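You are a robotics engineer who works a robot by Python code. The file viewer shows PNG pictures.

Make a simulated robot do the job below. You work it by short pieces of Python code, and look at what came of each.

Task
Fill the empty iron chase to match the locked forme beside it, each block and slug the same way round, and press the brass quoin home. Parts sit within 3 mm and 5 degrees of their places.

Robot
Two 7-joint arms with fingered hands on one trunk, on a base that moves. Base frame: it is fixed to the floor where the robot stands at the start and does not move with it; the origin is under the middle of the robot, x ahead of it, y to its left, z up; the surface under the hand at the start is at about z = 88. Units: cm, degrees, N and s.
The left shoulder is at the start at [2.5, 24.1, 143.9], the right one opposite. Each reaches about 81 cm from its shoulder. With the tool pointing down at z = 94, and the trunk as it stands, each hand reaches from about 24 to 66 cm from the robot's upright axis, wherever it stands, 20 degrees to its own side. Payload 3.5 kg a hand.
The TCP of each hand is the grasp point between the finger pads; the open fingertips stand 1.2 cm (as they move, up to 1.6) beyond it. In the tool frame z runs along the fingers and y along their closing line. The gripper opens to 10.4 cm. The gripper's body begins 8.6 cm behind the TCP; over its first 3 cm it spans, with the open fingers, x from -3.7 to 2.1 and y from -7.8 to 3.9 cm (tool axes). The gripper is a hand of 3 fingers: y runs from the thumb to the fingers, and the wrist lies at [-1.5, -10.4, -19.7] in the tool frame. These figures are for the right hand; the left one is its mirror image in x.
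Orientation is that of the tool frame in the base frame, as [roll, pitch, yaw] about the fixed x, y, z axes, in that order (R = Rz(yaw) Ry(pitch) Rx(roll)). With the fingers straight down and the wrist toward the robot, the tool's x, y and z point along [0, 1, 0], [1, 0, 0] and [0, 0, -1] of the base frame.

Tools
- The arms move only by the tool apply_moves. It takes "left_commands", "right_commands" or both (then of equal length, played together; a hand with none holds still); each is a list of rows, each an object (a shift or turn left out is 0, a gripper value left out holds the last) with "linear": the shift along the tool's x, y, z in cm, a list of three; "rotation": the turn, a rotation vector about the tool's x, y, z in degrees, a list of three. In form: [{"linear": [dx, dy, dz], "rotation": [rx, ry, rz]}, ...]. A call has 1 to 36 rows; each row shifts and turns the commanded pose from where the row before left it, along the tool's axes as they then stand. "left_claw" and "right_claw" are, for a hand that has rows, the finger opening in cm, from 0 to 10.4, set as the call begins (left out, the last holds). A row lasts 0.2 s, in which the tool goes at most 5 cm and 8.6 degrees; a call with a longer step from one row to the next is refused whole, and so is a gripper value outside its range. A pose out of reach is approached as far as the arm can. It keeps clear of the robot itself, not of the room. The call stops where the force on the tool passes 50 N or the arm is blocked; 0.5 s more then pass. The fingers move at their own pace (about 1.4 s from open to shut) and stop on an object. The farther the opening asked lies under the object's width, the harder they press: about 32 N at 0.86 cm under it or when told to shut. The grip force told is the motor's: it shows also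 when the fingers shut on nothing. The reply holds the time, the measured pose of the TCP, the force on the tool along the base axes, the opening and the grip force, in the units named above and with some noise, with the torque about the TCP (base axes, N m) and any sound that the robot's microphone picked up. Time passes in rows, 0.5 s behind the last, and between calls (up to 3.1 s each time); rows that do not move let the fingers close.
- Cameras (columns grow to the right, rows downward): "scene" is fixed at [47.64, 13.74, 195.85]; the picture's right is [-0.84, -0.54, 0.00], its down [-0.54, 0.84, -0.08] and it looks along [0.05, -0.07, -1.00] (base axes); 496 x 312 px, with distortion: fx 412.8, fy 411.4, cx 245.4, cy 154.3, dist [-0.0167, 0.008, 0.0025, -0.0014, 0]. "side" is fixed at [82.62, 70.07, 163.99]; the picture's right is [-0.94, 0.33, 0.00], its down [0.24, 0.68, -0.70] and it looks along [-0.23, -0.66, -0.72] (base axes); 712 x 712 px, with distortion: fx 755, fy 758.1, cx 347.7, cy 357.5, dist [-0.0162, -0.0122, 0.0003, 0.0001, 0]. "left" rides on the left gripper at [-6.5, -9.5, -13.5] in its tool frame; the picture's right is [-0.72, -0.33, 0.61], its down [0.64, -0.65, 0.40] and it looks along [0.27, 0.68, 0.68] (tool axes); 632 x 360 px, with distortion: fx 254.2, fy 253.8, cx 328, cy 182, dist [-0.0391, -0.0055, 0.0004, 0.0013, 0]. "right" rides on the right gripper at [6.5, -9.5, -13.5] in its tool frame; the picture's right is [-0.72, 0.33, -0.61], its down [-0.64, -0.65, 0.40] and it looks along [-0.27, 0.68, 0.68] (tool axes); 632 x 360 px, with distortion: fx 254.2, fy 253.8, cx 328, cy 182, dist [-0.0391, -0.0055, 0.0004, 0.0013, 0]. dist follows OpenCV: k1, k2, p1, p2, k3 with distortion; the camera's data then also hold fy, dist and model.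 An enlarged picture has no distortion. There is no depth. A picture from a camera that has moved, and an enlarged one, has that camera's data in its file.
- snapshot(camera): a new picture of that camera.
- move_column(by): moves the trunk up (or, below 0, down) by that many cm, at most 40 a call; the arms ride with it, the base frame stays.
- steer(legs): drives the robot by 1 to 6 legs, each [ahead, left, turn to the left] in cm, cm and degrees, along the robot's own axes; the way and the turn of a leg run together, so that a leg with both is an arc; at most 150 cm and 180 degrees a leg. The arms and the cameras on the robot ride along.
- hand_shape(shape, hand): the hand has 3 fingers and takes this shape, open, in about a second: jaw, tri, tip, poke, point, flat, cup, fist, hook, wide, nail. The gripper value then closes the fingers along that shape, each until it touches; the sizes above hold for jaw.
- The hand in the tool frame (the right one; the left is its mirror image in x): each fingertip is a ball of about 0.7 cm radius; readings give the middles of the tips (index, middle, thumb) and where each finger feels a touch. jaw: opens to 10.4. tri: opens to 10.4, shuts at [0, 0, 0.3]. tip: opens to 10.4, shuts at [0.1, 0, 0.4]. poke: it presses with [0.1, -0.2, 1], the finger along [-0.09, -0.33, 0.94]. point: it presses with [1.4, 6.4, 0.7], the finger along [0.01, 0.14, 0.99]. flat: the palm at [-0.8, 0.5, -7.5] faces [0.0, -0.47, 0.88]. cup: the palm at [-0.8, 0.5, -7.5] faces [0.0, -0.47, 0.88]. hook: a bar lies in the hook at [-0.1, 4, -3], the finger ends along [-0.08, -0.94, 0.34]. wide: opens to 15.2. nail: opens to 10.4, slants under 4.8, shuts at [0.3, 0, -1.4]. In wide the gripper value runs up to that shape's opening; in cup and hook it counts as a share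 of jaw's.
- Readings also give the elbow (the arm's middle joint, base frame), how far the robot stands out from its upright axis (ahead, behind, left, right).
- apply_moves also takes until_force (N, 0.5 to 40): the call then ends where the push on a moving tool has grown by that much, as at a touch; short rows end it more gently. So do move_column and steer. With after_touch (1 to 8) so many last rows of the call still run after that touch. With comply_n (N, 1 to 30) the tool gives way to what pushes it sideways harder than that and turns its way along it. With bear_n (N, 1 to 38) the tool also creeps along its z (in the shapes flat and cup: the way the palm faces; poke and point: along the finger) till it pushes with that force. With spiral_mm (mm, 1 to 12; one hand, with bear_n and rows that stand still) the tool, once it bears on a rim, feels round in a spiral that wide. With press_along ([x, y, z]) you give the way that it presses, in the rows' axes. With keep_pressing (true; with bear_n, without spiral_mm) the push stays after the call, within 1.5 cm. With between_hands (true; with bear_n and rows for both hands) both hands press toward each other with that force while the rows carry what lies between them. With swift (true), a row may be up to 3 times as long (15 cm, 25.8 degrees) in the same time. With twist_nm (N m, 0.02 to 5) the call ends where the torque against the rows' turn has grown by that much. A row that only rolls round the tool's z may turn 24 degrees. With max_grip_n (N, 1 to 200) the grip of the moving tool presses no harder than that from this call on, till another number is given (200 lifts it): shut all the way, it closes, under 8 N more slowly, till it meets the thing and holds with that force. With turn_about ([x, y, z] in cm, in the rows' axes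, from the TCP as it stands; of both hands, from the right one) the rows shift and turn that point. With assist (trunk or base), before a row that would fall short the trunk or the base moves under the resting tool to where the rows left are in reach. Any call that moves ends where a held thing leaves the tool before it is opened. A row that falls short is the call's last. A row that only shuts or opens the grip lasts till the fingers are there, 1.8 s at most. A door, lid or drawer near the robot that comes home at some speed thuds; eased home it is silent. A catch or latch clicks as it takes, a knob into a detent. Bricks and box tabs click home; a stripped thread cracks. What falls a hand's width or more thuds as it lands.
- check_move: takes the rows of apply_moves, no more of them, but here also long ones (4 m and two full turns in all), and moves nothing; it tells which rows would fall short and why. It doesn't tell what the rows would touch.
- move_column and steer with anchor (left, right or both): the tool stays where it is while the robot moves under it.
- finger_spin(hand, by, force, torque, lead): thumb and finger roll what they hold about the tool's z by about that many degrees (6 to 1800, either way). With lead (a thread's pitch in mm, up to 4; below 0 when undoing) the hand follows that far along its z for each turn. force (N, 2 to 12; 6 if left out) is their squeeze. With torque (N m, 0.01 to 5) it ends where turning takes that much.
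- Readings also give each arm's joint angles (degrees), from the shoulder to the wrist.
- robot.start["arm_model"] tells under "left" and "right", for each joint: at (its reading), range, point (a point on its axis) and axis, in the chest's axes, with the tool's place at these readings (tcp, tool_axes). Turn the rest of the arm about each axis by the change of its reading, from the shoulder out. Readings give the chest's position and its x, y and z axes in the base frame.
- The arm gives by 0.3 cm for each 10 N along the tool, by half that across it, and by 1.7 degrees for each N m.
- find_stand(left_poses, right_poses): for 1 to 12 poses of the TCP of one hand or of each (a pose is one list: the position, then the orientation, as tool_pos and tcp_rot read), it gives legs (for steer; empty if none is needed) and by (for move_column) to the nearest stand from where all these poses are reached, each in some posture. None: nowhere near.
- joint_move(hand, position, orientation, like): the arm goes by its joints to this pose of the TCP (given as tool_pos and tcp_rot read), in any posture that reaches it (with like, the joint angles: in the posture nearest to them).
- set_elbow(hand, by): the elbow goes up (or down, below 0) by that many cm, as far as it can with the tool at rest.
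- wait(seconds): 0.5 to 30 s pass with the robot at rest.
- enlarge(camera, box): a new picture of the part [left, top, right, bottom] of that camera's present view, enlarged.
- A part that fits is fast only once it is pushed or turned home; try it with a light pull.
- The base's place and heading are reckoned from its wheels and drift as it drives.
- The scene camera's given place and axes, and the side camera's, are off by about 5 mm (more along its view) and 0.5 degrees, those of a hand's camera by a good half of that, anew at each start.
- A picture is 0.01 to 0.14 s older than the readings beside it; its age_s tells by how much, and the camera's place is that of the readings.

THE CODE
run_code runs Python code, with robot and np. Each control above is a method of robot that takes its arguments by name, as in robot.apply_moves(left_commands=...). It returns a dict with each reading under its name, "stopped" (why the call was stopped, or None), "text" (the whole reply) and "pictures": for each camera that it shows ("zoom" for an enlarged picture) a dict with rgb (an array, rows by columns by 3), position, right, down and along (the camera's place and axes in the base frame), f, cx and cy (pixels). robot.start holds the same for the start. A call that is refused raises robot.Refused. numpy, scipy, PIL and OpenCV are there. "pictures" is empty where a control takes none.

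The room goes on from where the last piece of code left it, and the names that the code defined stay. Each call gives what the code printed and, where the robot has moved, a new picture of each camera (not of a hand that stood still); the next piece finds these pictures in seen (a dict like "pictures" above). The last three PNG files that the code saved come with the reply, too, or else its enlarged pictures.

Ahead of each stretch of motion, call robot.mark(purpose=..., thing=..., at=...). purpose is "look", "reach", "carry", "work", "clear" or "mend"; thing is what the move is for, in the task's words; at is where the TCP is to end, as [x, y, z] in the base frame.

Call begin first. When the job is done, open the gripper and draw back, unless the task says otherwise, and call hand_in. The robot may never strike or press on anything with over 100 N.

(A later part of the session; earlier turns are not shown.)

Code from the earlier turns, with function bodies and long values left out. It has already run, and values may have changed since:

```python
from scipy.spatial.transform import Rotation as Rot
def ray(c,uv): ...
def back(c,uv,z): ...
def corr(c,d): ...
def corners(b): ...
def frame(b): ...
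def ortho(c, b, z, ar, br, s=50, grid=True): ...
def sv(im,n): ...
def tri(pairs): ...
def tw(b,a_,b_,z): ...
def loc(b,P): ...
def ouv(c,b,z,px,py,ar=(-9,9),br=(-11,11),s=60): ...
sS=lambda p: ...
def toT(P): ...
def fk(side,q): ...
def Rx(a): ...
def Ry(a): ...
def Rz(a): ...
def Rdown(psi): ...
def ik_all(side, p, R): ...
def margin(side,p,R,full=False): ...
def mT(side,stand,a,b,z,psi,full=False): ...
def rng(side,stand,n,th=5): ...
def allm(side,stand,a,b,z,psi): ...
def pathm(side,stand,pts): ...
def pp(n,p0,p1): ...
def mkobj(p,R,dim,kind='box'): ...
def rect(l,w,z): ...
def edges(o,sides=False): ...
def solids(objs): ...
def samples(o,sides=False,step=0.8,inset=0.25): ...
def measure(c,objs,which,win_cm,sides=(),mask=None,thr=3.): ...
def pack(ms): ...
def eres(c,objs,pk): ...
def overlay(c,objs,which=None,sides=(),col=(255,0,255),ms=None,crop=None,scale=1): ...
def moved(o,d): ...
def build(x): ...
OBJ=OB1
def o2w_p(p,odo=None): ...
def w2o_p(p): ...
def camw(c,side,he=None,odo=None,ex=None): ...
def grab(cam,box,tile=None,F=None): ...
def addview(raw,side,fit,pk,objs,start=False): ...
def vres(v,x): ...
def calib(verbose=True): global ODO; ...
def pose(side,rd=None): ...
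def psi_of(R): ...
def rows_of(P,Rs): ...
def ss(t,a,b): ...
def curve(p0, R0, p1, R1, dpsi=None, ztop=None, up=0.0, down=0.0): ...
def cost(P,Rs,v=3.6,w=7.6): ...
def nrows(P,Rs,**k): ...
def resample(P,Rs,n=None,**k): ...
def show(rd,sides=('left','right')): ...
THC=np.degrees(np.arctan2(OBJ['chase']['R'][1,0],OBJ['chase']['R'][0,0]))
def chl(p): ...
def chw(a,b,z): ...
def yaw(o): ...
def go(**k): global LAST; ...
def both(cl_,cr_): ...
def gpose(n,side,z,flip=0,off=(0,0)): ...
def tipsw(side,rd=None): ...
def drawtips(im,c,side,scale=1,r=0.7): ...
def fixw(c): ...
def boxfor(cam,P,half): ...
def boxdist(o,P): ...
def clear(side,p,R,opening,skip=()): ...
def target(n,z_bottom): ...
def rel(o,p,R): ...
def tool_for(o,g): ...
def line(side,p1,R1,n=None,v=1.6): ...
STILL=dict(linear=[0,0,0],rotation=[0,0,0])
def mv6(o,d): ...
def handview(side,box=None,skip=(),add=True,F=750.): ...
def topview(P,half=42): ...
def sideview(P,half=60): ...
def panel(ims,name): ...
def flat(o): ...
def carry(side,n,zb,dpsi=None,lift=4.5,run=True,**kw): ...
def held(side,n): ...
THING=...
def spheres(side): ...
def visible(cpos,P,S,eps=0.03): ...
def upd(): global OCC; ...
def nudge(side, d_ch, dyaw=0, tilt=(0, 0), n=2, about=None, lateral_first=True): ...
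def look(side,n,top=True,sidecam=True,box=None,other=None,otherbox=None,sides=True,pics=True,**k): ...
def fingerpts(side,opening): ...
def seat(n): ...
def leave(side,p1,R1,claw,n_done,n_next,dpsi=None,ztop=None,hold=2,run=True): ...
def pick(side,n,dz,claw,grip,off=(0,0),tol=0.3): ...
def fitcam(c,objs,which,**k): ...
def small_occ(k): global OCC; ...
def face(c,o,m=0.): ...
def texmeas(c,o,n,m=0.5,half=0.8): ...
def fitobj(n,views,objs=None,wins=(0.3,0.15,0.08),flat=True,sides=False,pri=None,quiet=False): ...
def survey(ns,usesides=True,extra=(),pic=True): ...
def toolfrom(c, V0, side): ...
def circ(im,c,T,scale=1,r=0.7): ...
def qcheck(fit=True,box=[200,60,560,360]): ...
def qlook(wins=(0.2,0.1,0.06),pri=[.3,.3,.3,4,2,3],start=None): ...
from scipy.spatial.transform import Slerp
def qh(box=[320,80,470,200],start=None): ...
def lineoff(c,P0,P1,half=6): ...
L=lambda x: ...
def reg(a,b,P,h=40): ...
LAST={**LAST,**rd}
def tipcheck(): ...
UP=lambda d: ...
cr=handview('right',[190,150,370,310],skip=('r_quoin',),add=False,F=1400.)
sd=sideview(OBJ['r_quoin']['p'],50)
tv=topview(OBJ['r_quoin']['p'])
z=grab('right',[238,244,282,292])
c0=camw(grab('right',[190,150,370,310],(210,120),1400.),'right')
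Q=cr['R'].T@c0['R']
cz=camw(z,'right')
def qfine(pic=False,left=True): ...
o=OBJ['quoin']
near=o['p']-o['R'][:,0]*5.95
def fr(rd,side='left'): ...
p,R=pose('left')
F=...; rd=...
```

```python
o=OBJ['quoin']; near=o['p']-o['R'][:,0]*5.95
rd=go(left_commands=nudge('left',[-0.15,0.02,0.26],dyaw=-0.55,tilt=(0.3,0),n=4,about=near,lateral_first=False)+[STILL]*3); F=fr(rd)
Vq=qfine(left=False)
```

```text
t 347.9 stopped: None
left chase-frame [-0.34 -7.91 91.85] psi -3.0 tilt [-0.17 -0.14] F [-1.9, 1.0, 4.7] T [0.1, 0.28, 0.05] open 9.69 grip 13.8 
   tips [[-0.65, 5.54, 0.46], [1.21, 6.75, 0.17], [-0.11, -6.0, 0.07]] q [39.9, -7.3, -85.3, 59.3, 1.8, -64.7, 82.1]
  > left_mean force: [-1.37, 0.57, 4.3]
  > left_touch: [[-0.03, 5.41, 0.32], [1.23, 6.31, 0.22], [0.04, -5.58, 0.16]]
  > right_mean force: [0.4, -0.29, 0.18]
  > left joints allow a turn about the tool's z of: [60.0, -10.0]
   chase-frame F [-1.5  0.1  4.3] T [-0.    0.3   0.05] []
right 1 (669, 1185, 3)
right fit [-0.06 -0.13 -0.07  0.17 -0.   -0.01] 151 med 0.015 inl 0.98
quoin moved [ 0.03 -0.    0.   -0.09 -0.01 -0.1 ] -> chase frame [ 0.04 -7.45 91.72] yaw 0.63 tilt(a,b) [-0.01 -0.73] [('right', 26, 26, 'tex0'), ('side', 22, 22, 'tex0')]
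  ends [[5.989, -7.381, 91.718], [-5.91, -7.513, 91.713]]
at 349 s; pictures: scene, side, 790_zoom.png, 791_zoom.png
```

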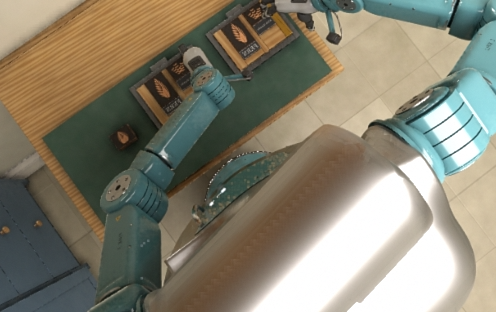

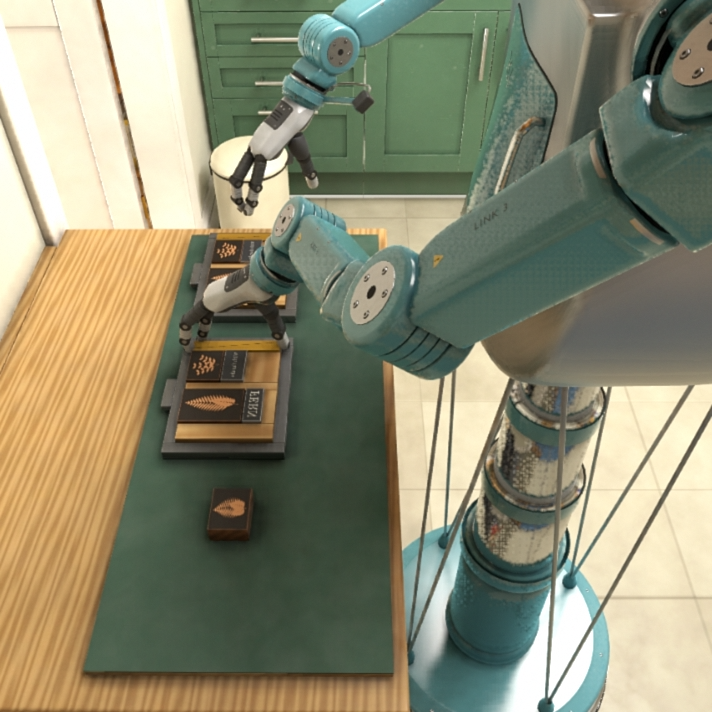

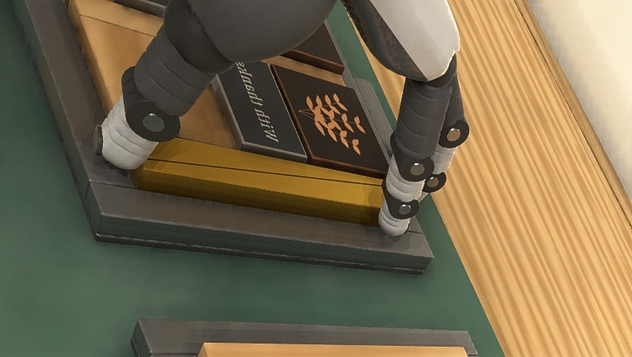

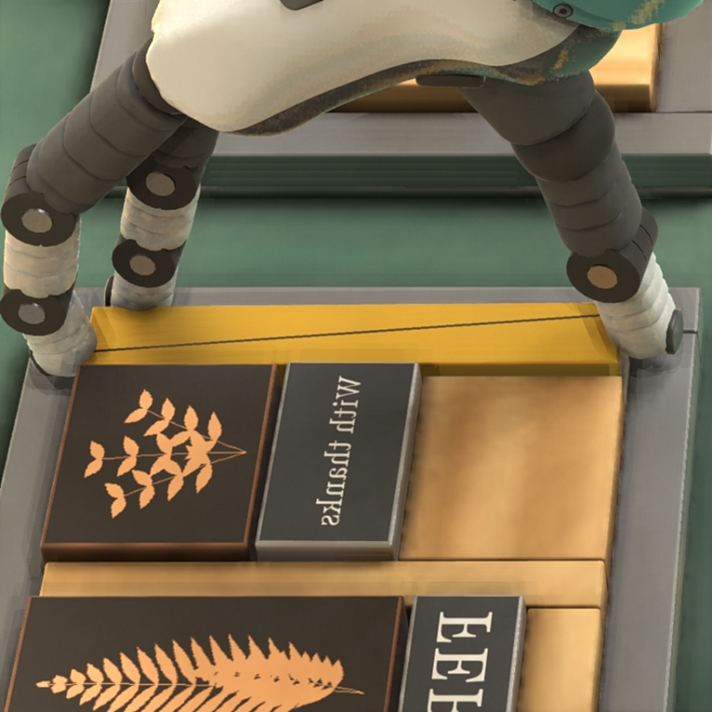

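```python
p,R=pose('left'); A=OBJ['chase']['R']
R1=Rdown(THC-3.0)
tgt=chw(0,-7.47,94.6)-R1@np.array([-0.2,-0.05,0]); tgt[2]=94.5
robot.mark(purpose='clear',thing=THING['quoin'],at=[float(v) for v in w2o_p(tgt)])
P=[p,p,p+[0,0,0.8],np.r_[(p[:2]+tgt[:2])/2,p[2]+2.0],tgt]
rows=rows_of(np.array(P),np.array([R,R,R,R1,R1])); rows[0]=STILL
rd=go(left_commands=rows,left_claw=13.4)
Vq=qfine(left=False)
robot.mark(purpose='work',thing=THING['quoin'],at=[float(v) for v in w2o_p(np.r_[tgt[:2],92.5])])
rd=robot.hand_shape(shape='poke',hand='left'); LAST={**LAST,**rd}; show(rd,['left'])
p,R=pose('left'); print(chl(p+R@np.array([-0.2,-0.05,0.38])))
```

```text
t 352.8 stopped: None
left chase-frame [ 0.12 -7.42 94.27] psi -2.9 tilt [ 0.51 -0.33] F [0.3, 0.5, -0.7] T [0.01, 0.0, -0.03] open 13.82 grip 0.1 
   tips [[-0.62, 7.38, -0.78], [1.09, 7.42, -0.61], [-0.04, -7.53, -0.74]] q [41.1, -4.5, -83.9, 66.3, 2.6, -69.1, 80.6]
  > left joints allow a turn about the tool's z of: [60.0, -20.0]
right 1 (669, 1185, 3)
right fit [-0.01 -0.06 -0.07  0.14 -0.   -0.12] 187 med 0.013 inl 0.98
quoin moved [ 0.01  0.02  0.01  0.15 -0.04  0.31] -> chase frame [ 0.04 -7.43 91.72] yaw 0.94 tilt(a,b) [ 0.01 -0.89] [('right', 35, 35, 'tex0'), ('side', 25, 25, 'tex0')]
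  ends [[5.988, -7.328, 91.724], [-5.91, -7.523, 91.723]]
t 356.5 stopped: None
left chase-frame [ 0.11 -7.42 94.28] psi -2.9 tilt [ 0.51 -0.33] F [-0.9, -0.4, -0.3] T [0.02, 0.0, 0.03] open 0.0 grip 0.0 
   tips [[-0.16, 0.61, 0.49], [0.87, -0.33, -4.16], [-1.0, -0.01, -3.98]] q [41.1, -4.5, -83.9, 66.4, 2.5, -69.2, 80.6]
[ 0.05 -7.62 93.9 ]
at 357 s; pictures: scene, left, side, 794_zoom.png, 795_zoom.png
```

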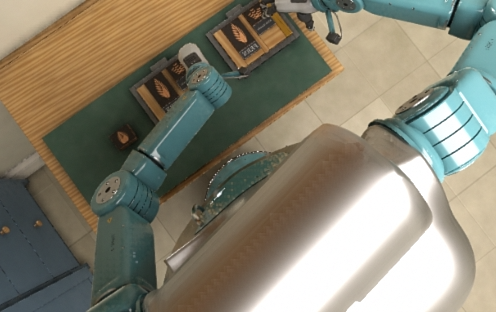

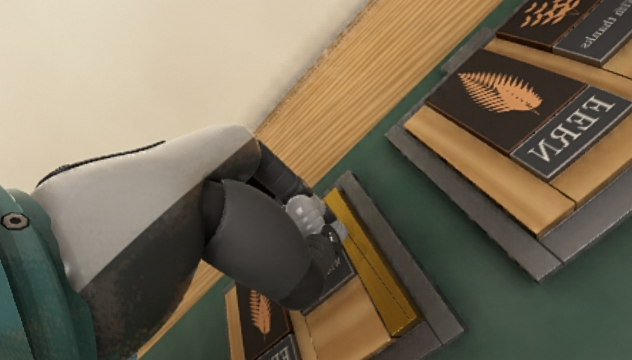

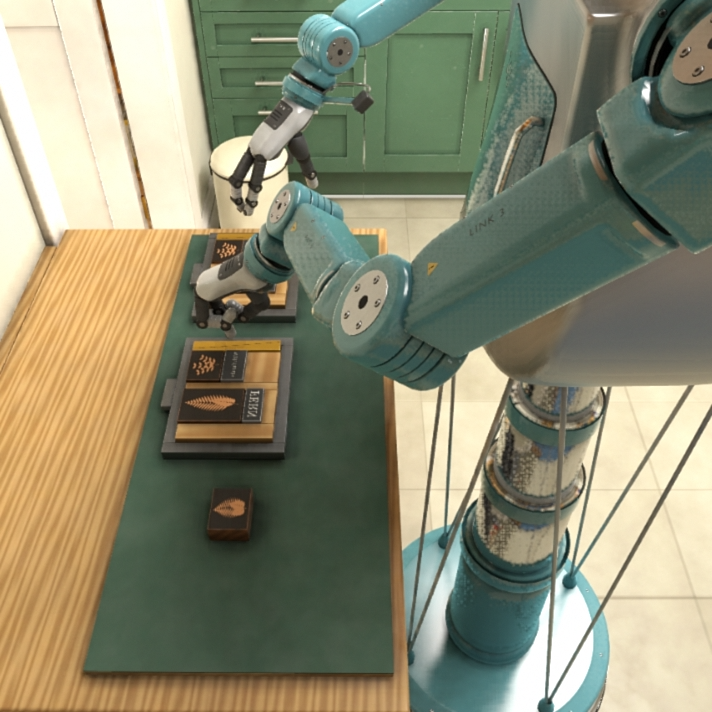

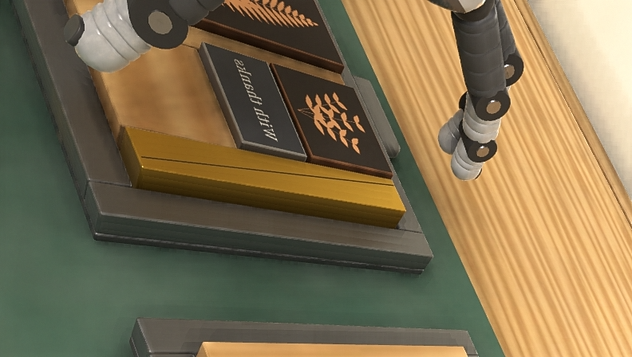

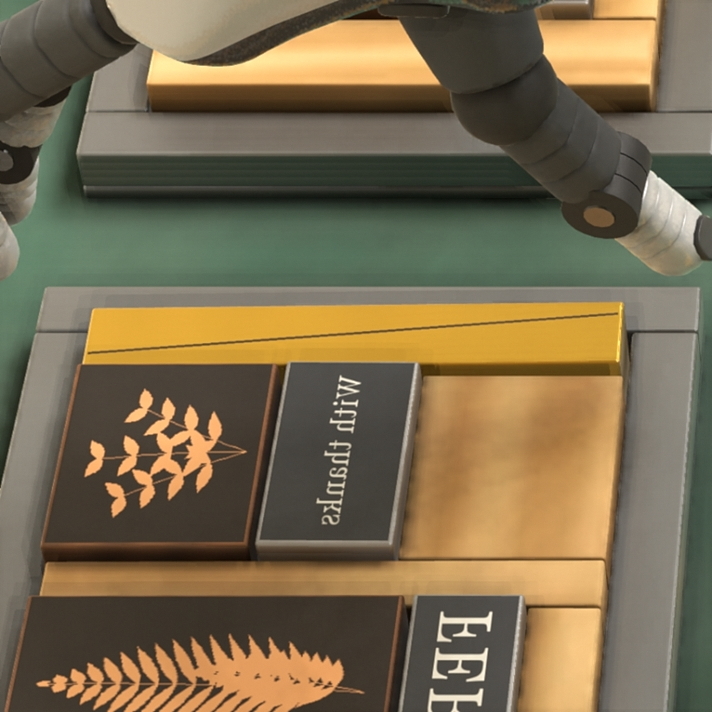

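```python
rd=go(left_commands=nudge('left',[0.0,0.15,-1.35],n=3),until_force=4); fr(rd)
print(np.array([chl(t) for t in tipsw('left')])[0])
def push(d,n=5,still=2):
    p,R=pose('left'); v=R.T@(OBJ['chase']['R']@np.array(d,float))/n
    rd=robot.apply_moves(left_commands=[{'linear':[float(x) for x in v],'rotation':[0,0,0]}]*n+[STILL]*still)
    global LAST; LAST={**LAST,**rd}
    print('t',rd['time'] if 'time' in rd else '',rd['stopped'],'tip',np.round(chl(tipsw('left')[0]),2),end=''); return rd,fr(rd)
F=np.zeros(3); PRESS=np.zeros(3)
for k in range(6):
    d=np.array([np.clip(F[0]*0.02,-.06,.06),np.clip(F[1]*0.025,-.08,.08)+(0.04 if k else 0.02),-0.28]); PRESS+=d
    rd,F=push(d,n=4)
    if 'heard' in rd['text'] or F[2]>30: break
Vq=qfine(left=False)
```

```text
t 359.6 stopped: None
left chase-frame [ 0.07 -7.04 92.74] psi -2.9 tilt [ 0.51 -0.33] F [0.2, -0.5, 0.8] T [0.0, -0.04, -0.02] open 0.0 grip 0.0 
   tips [[-0.23, 0.06, 0.29], [0.78, -0.38, -4.69], [-0.64, -0.36, -4.08]] q [40.1, -4.9, -84.2, 63.6, 1.5, -66.8, 81.2]
  > left joints allow a turn about the tool's z of: [60.0, -20.0]
   chase-frame F [ 0.4 -0.4  0.8] T [ 0.01 -0.04 -0.02] []
[ 0.12 -7.27 92.45]
t 361.3 None tip [ 0.31 -7.37 92.39]   chase-frame F [0.2 0.2 0.5] T [-0.03 -0.   -0.05] []
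t 362.9 None tip [ 0.01 -7.41 92.28]   chase-frame F [0.6 0.6 5.7] T [-0.01 -0.01 -0.02] ['heard: snap']
right 1 (669, 1185, 3)
right fit [-0.    0.02  0.   -0.03  0.05 -0.19] 145 med 0.014 inl 0.97
quoin moved [-0.02 -0.02 -0.    0.07 -0.07  0.01] -> chase frame [ 0.03 -7.45 91.72] yaw 0.95 tilt(a,b) [-0.03 -0.98] [('right', 29, 30, 'tex0'), ('side', 23, 23, 'tex0')]
  ends [[5.979, -7.352, 91.726], [-5.92, -7.55, 91.716]]
at 364 s; pictures: scene, left, side, 801_zoom.png, 802_zoom.png
```

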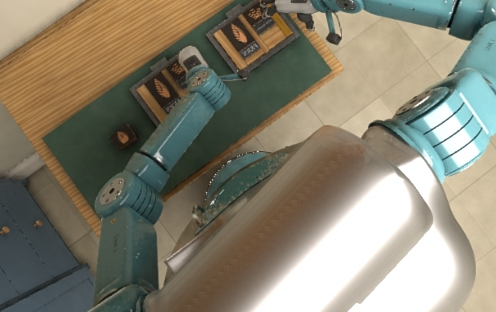

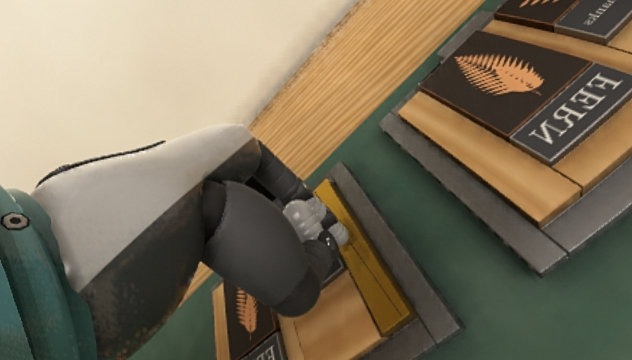

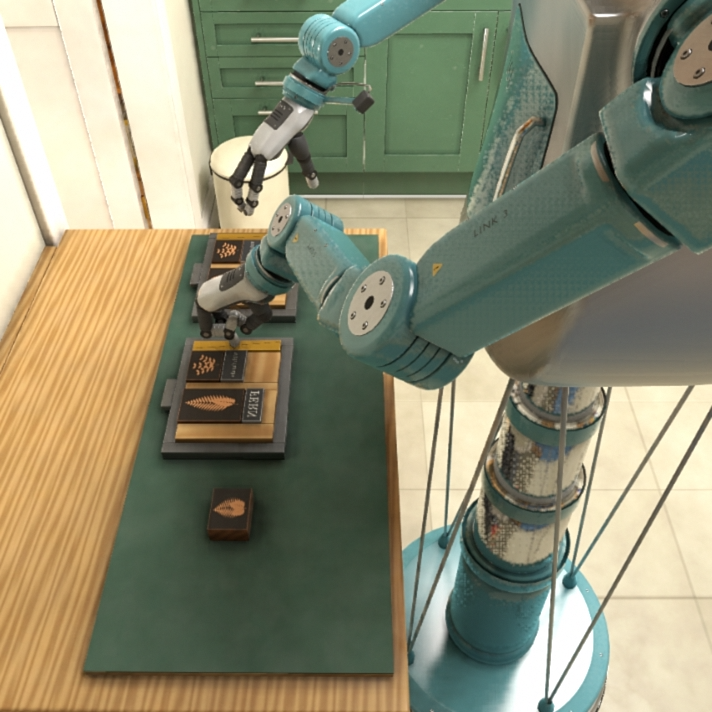

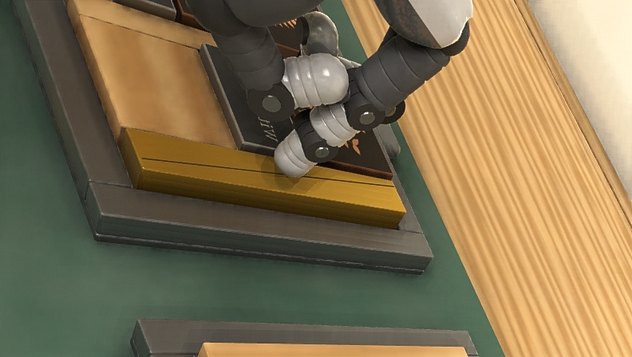

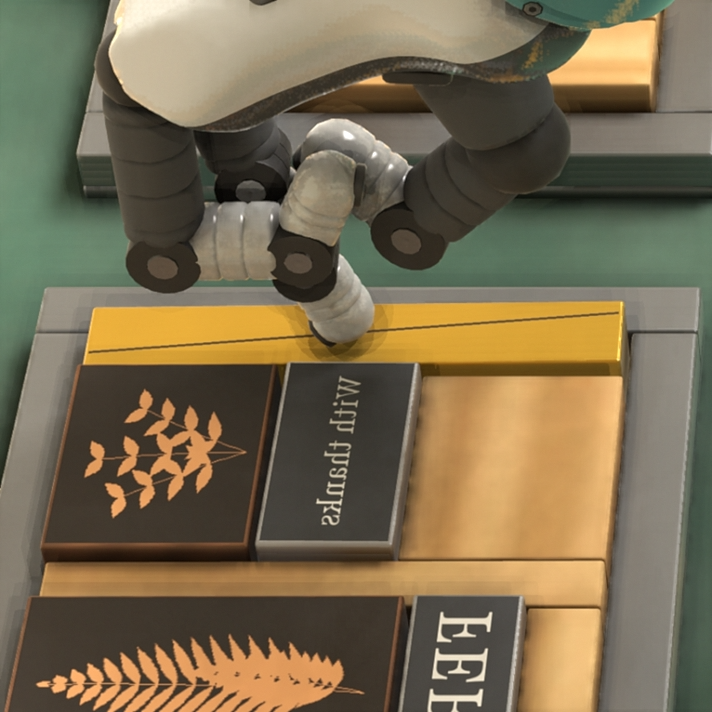

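```python
p,R=pose('left')
robot.mark(purpose='clear',thing=THING['quoin'],at=[float(v) for v in w2o_p(p+np.array([0,0,0.4]))])
rd,F=push([0,-0.01,0.15],n=5)
if 'heard' not in rd['text']: rd,F=push([0,-0.01,0.2],n=6)
if 'heard' not in rd['text']: rd,F=push([0,0,0.25],n=3)
Vq=qfine(left=False)
```

```text
t 366.4 None tip [ 0.04 -7.36 92.32]   chase-frame F [-2.2  0.1  5. ] T [-0.03 -0.01 -0.02] []
t 368.6 None tip [ 0.36 -7.43 92.36]   chase-frame F [-0.3 -0.2 -0.1] T [-0.02  0.    0.  ] ['heard: pop']
right 1 (669, 1185, 3)
right fit [-0.01 -0.03  0.05 -0.11  0.11 -0.09] 146 med 0.015 inl 0.95
quoin moved [-0.   -0.    0.01  0.16 -0.04 -0.07] -> chase frame [ 0.03 -7.45 91.73] yaw 0.88 tilt(a,b) [-0.01 -1.15] [('right', 29, 30, 'tex0'), ('side', 25, 25, 'tex0')]
  ends [[5.98, -7.363, 91.731], [-5.919, -7.546, 91.725]]
at 370 s; pictures: scene, side, 806_zoom.png, 807_zoom.png
```

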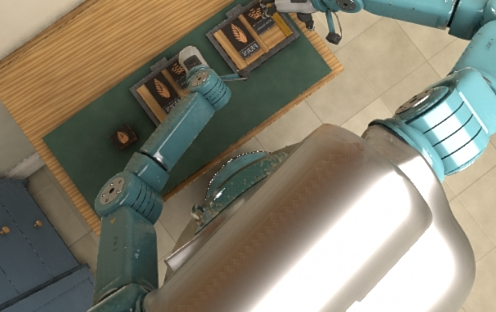

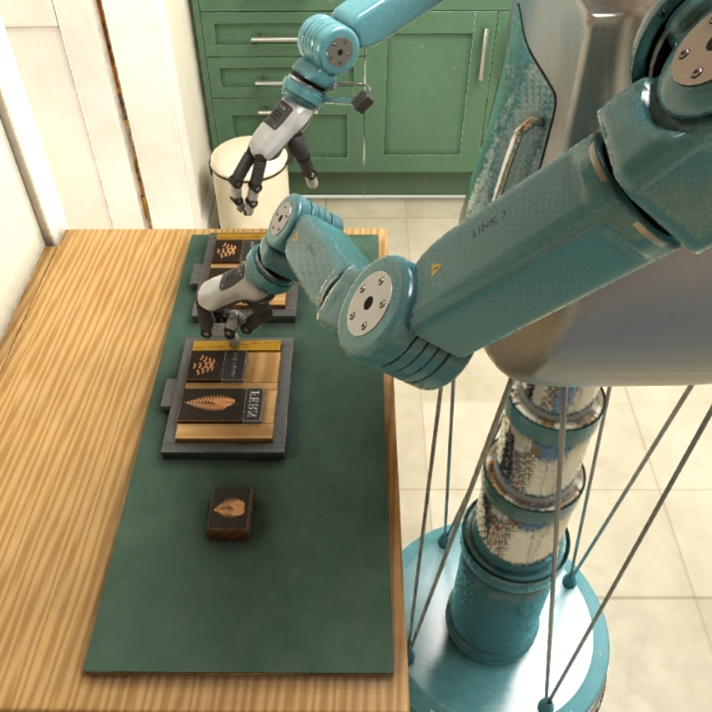

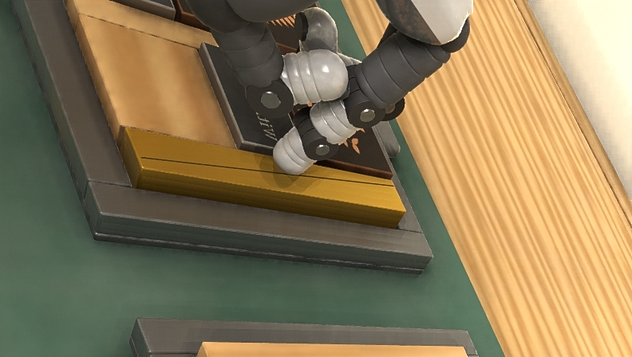

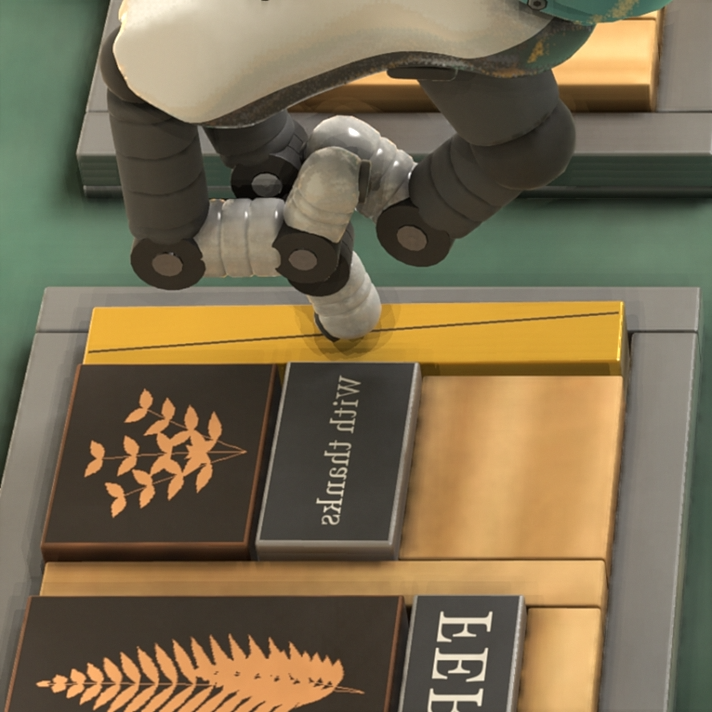

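```python
p,R=pose('left')
robot.mark(purpose='work',thing=THING['quoin'],at=[float(v) for v in w2o_p(p+np.array([0,0,-0.4]))])
import io,contextlib
def qz():
    with contextlib.redirect_stdout(io.StringIO()): qfine(left=False)
    o=OBJ['quoin']; print('      quoin',np.round(chl(o['p']),3),'yaw %.2f'%((yaw(o)-THC+180)%360-180),'ends z',[round(float((o['p']+o['R'][:,0]*s)[2]),3) for s in(5.95,-5.95)])
F=np.zeros(3); PRESS=np.zeros(3); HIST=[]
for k in range(7):
    dz=-min(0.5,max(0.1,(40-F[2])/28))
    d=np.array([np.clip(F[0]*0.02,-.08,.08),np.clip(F[1]*0.02,-.1,.1)-dz*0.12,dz]); PRESS+=d; HIST.append(d)
    rd,F=push(d,n=3); qz()
    if F[2]>37 or rd['stopped']: break
print(PRESS)
```

```text
t 371.8 None tip [ 0.15 -7.34 92.25]   chase-frame F [1.1 0.4 6.8] T [-0.06 -0.02  0.01] ['heard: snap']
      quoin [ 0.03 -7.45 91.72] yaw 0.88 ends z [91.72, 91.709]
t 375.0 None tip [ 0.22 -7.38 92.26]   chase-frame F [ 0.3  2.3 19.4] T [-0.07 -0.02 -0.02] []
      quoin [ 0.03 -7.46 91.72] yaw 0.85 ends z [91.72, 91.717]
t 378.2 None tip [ 0.31 -7.47 92.36]   chase-frame F [ 5.2  2.4 25.5] T [-0.13  0.02  0.04] []
      quoin [ 0.02 -7.45 91.72] yaw 0.80 ends z [91.722, 91.72]
t 381.3 None tip [ 0.21 -7.44 92.23]   chase-frame F [ 9.8  3.7 31.9] T [-0.18  0.17  0.04] []
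      quoin [ 0.01 -7.46 91.72] yaw 0.81 ends z [91.726, 91.72]
t 384.1 None tip [ 0.32 -7.49 92.32]   chase-frame F [ 8.   1.6 36.7] T [-0.2   0.16  0.05] []
      quoin [ 0.01 -7.46 91.72] yaw 0.77 ends z [91.729, 91.717]
t 387.1 None tip [ 0.22 -7.53 92.31]   chase-frame F [ 9.6  0.9 37.1] T [-0.21  0.31  0.05] []
      quoin [ 0.01 -7.46 91.72] yaw 0.83 ends z [91.718, 91.722]
[ 0.27  0.5  -2.41]
at 389 s; pictures: scene, left, side, 823_zoom.png, 825_zoom.png, 826_zoom.png
```

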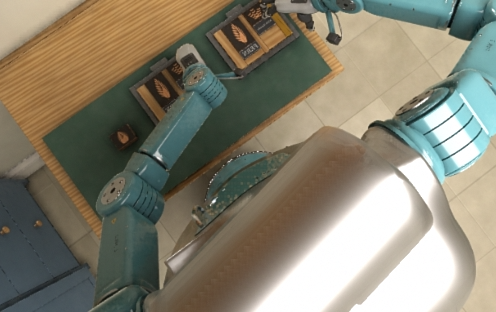

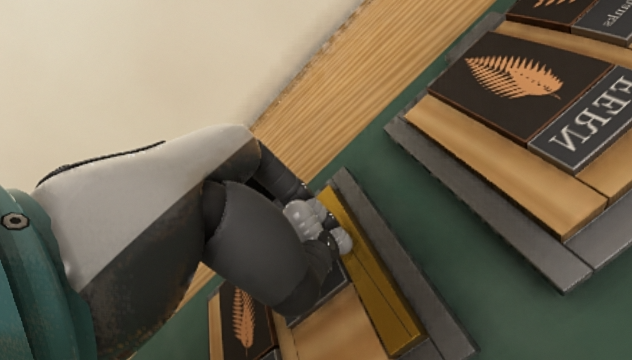

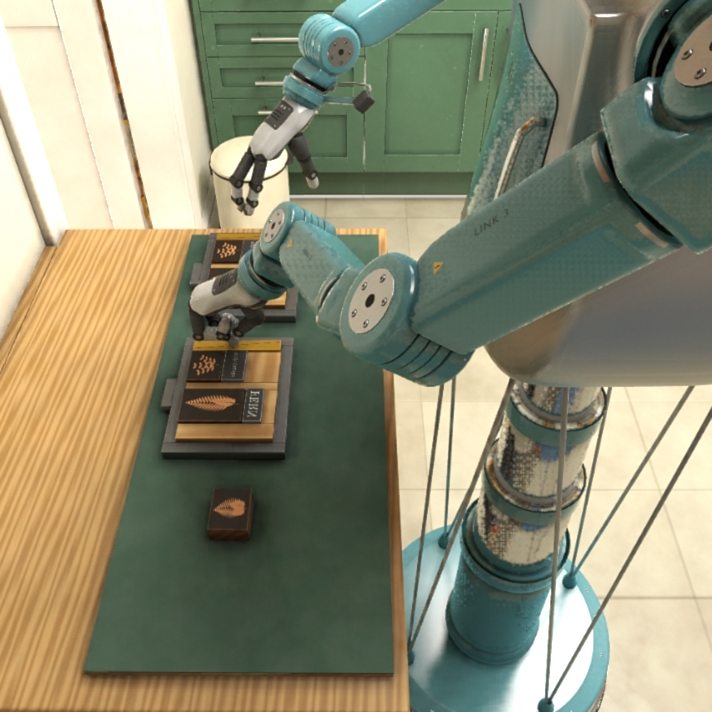

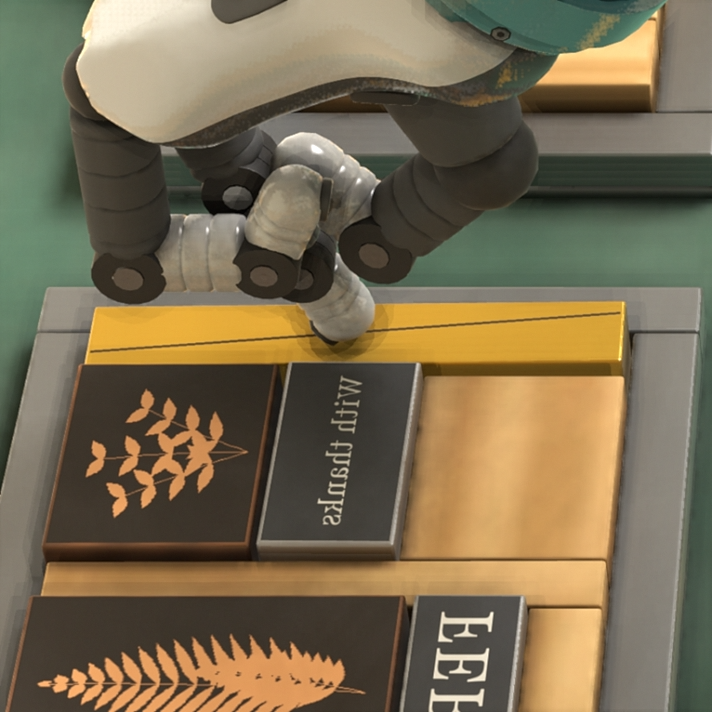

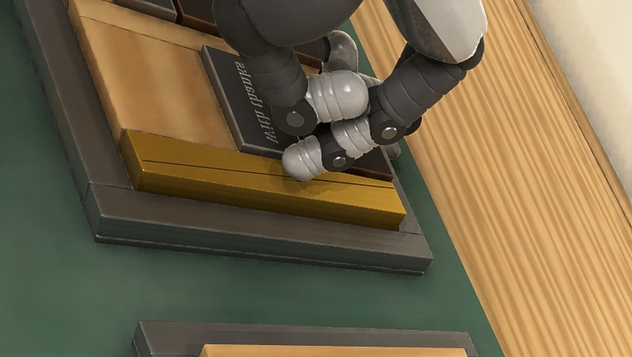

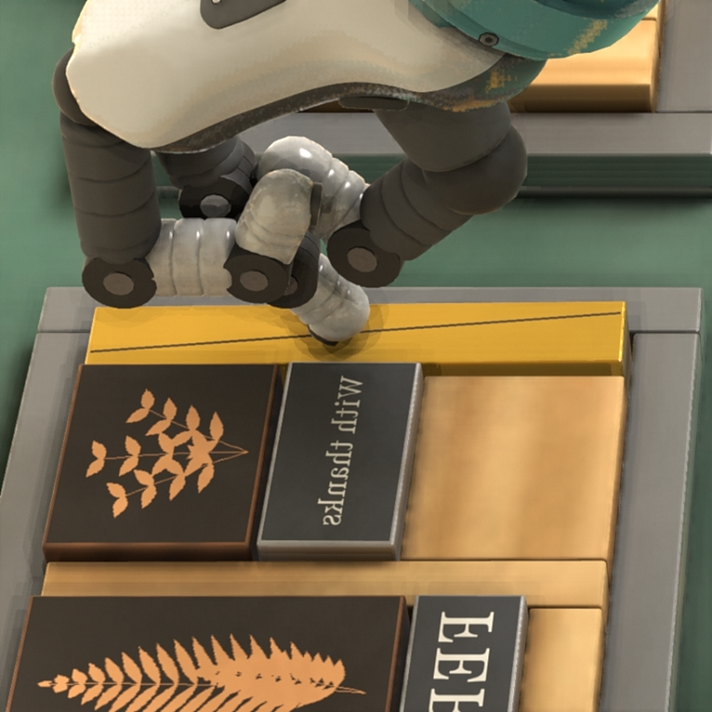

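```python
p,R=pose('left')
robot.mark(purpose='clear',thing=THING['quoin'],at=[float(v) for v in w2o_p(p+np.array([0,0,1.0]))])
rem=-PRESS.copy()
for k in range(9):
    dz=0.6 if F[2]>22 else (0.35 if F[2]>11 else 0.12)
    dz=min(dz,max(rem[2],0.12)); fr_=dz/max(rem[2],dz)
    d=np.array([rem[0]*fr_+np.clip(F[0]*0.006,-.05,.05),rem[1]*fr_+np.clip(F[1]*0.01,-.05,.05),dz]); rem-=d
    rd,F=push(d,n=3 if dz>0.2 else 4)
    if F[2]<0.7: break
qz(); print(rem)
```

```text
t 390.3 None tip [ 0.26 -7.43 92.29]   chase-frame F [ 4.5  0.7 29.5] T [-0.18  0.14  0.04] []
t 392.0 None tip [ 0.29 -7.39 92.2 ]   chase-frame F [ 5.8 -0.3 20.2] T [-0.16  0.05  0.05] []
t 393.2 None tip [ 0.12 -7.39 92.46]   chase-frame F [ 5.9 -2.1 13.1] T [-0.1  -0.01  0.07] []
t 394.8 None tip [ 0.03 -7.51 92.29]   chase-frame F [ 3.5 -0.1  6.8] T [-0.03 -0.04  0.  ] []
t 396.7 None tip [-0.13 -7.55 92.3 ]   chase-frame F [-0.6  1.1  3.4] T [-0.01  0.03  0.01] ['heard: pop']
t 398.3 None tip [-0.19 -7.44 92.31]   chase-frame F [-2.   0.1  3.7] T [-0.02  0.   -0.03] []
t 399.8 None tip [ 0.29 -7.44 92.33]   chase-frame F [-3.2  0.3  5.2] T [-0.01  0.01  0.  ] []
t 401.6 None tip [ 0.61 -7.32 92.29]   chase-frame F [-0.3  0.1  2.1] T [-0.03  0.01  0.  ] []
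t 403.2 None tip [ 0.39 -7.41 92.42]   chase-frame F [ 0.1 -0.3  0.2] T [0.04 0.03 0.03] []
      quoin [ 0.03 -7.46 91.73] yaw 0.73 ends z [91.733, 91.727]
[ 0.   -0.   -0.09]
at 405 s; pictures: scene, left, side, 837_zoom.png, 838_zoom.png
```

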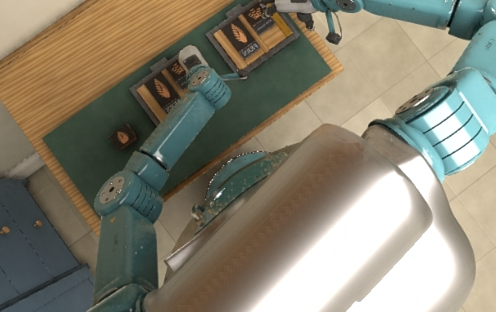

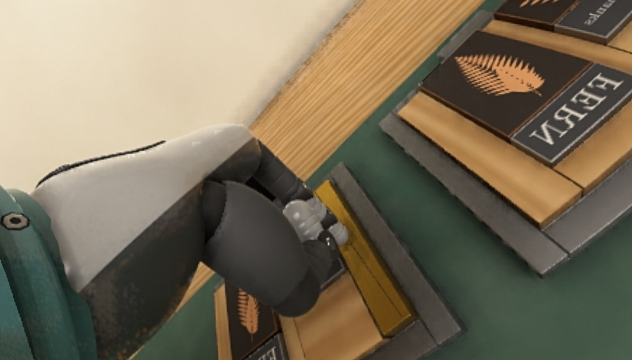

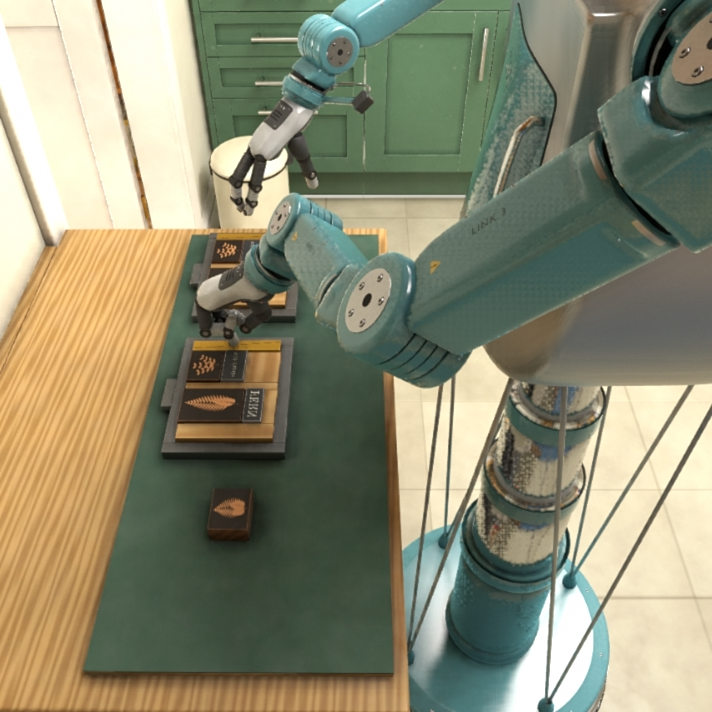

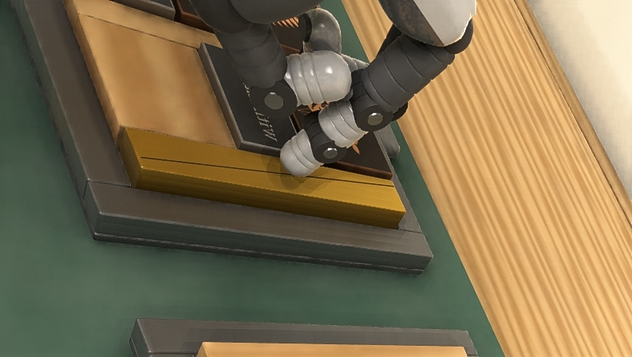

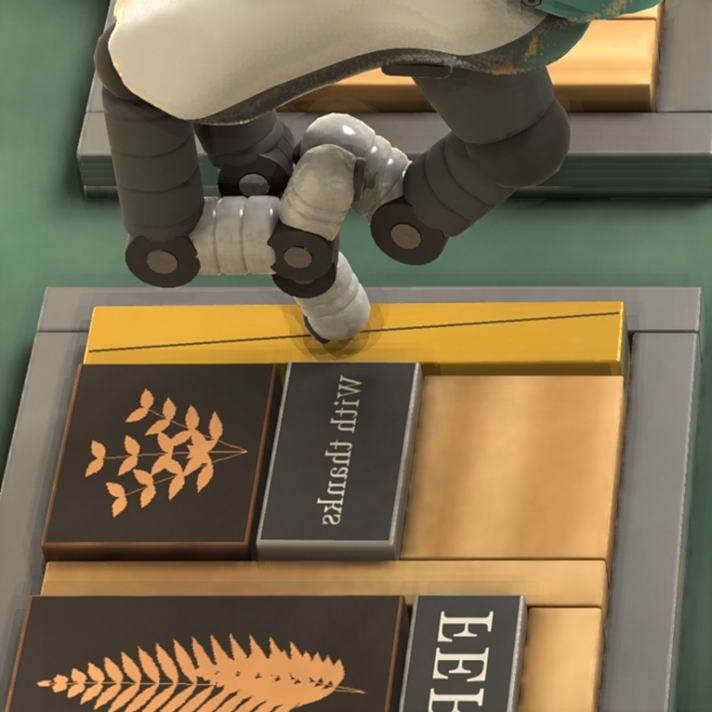

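```python
p,R=pose('left'); A=OBJ['chase']['R']; o=OBJ['quoin']; qy=(yaw(o)-THC+180)%360-180; qc=chl(o['p'])
p1=chw(qc[0]+0.1,qc[1]-0.70,91.6); R1=Rot.from_rotvec(np.radians(-0.9)*A[:,1]).as_matrix()@Rdown(THC+qy-2.0)
e=p1+np.array([0,0,2.7]); sl=Slerp([0,1],Rot.from_matrix([R,R1]))
robot.mark(purpose='reach',thing=THING['quoin'],at=[float(v) for v in w2o_p(p1)])
rd=go(left_commands=rows_of(np.array([p,p+[0,0,0.8],e]),np.array([R,R,R1])))
rd=robot.hand_shape(shape='wide',hand='left'); LAST={**LAST,**rd}
p,R=pose('left')
P=[p]+[p1+[0,0,z] for z in(1.6,0.7,0.2,0)]
rd=go(left_commands=rows_of(np.array(P),np.array([R]+[R1]*4)),left_claw=13.4)
tipcheck()
VV=survey(['fern','fslug','reglet','sprig','thanks','square'],pic=False)
```

```text
t 406.1 stopped: None
left chase-frame [ 0.07 -8.09 94.33] psi -1.3 tilt [ 0.63 -0.03] F [-0.3, -0.2, 0.4] T [-0.02, -0.03, 0.03] open 0.0 grip 0.0 
   tips [[-0.22, 0.16, 0.28], [0.78, -0.38, -4.69], [-0.64, -0.36, -4.08]] q [40.8, -6.5, -83.3, 64.3, 1.7, -70.2, 81.6]
  > left joints allow a turn about the tool's z of: [60.0, -10.0]
t 408.8 stopped: None
left chase-frame [ 0.26 -8.24 91.67] psi -1.2 tilt [ 0.99 -0.49] F [-0.3, 0.0, -0.5] T [0.0, -0.04, 0.0] open 13.47 grip 0.0 
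   tips [[-0.59, 7.08, -0.48], [1.14, 7.21, -0.5], [0.04, -7.22, -0.64]] q [39.0, -8.9, -84.0, 56.6, -0.8, -64.3, 83.3]
  > left joints allow a turn about the tool's z of: [60.0, -10.0]
left 6 (802, 884, 3)
left fit [ 0.03 -0.07 -0.02  0.24 -0.   -0.14] 152 med 0.011 inl 0.91
tips cam [[ 7.23 -1.63  0.54]
 [ 7.42  0.1   0.56]
 [-7.04 -0.52  0.48]]
tips read [[ 7.26 -1.61  0.56]
 [ 7.45  0.11  0.57]
 [-7.01 -0.49  0.44]]
right 2 (574, 1148, 3)
right fit [ 0.07 -0.11  0.03  0.12  0.1  -0.08] 183 med 0.011 inl 0.99
fern moved [0.01 0.03 0.07 0.   0.   0.18] -> chase frame [ 2.03  3.37 92.01] yaw 0.29 tilt(a,b) [ 0. -0.] [('scene', 102, 127, 'tex98'), ('side', 124, 128, 'tex98')]
fslug moved [ 0.01  0.    0.    0.   -0.    0.21] -> chase frame [-3.28  3.33 91.94] yaw 0.19 tilt(a,b) [-0. -0.] [('scene', 30, 43, 'tex28'), ('side', 30, 44, 'tex28')]
reglet moved [ 0.01  0.01 -0.    0.    0.    0.1 ] -> chase frame [-0.04 -0.1  91.54] yaw -0.17 tilt(a,b) [ 0. -0.] [('scene', 10, 27, 'tex0'), ('side', 17, 18, 'tex0')]
sprig moved [-0.    0.04  0.06  0.    0.    0.23] -> chase frame [ 3.8  -3.54 92.  ] yaw 0.18 tilt(a,b) [ 0. -0.] [('scene', 55, 68, 'tex54'), ('side', 75, 79, 'tex58')]
thanks moved [-0.   -0.    0.07  0.   -0.   -0.06] -> chase frame [-0.07 -3.6  92.01] yaw -0.10 tilt(a,b) [-0. -0.] [('scene', 37, 38, 'tex26'), ('side', 54, 60, 'tex42')]
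square moved [-0.02  0.01  0.   -0.    0.    0.09] -> chase frame [-3.83 -3.52 91.54] yaw 0.09 tilt(a,b) [0. 0.] [('scene', 3, 4, 'tex0'), ('side', 21, 22, 'tex0')]
at 415 s; pictures: scene, left, side, ovl.png, ovr.png, ovs.png
```

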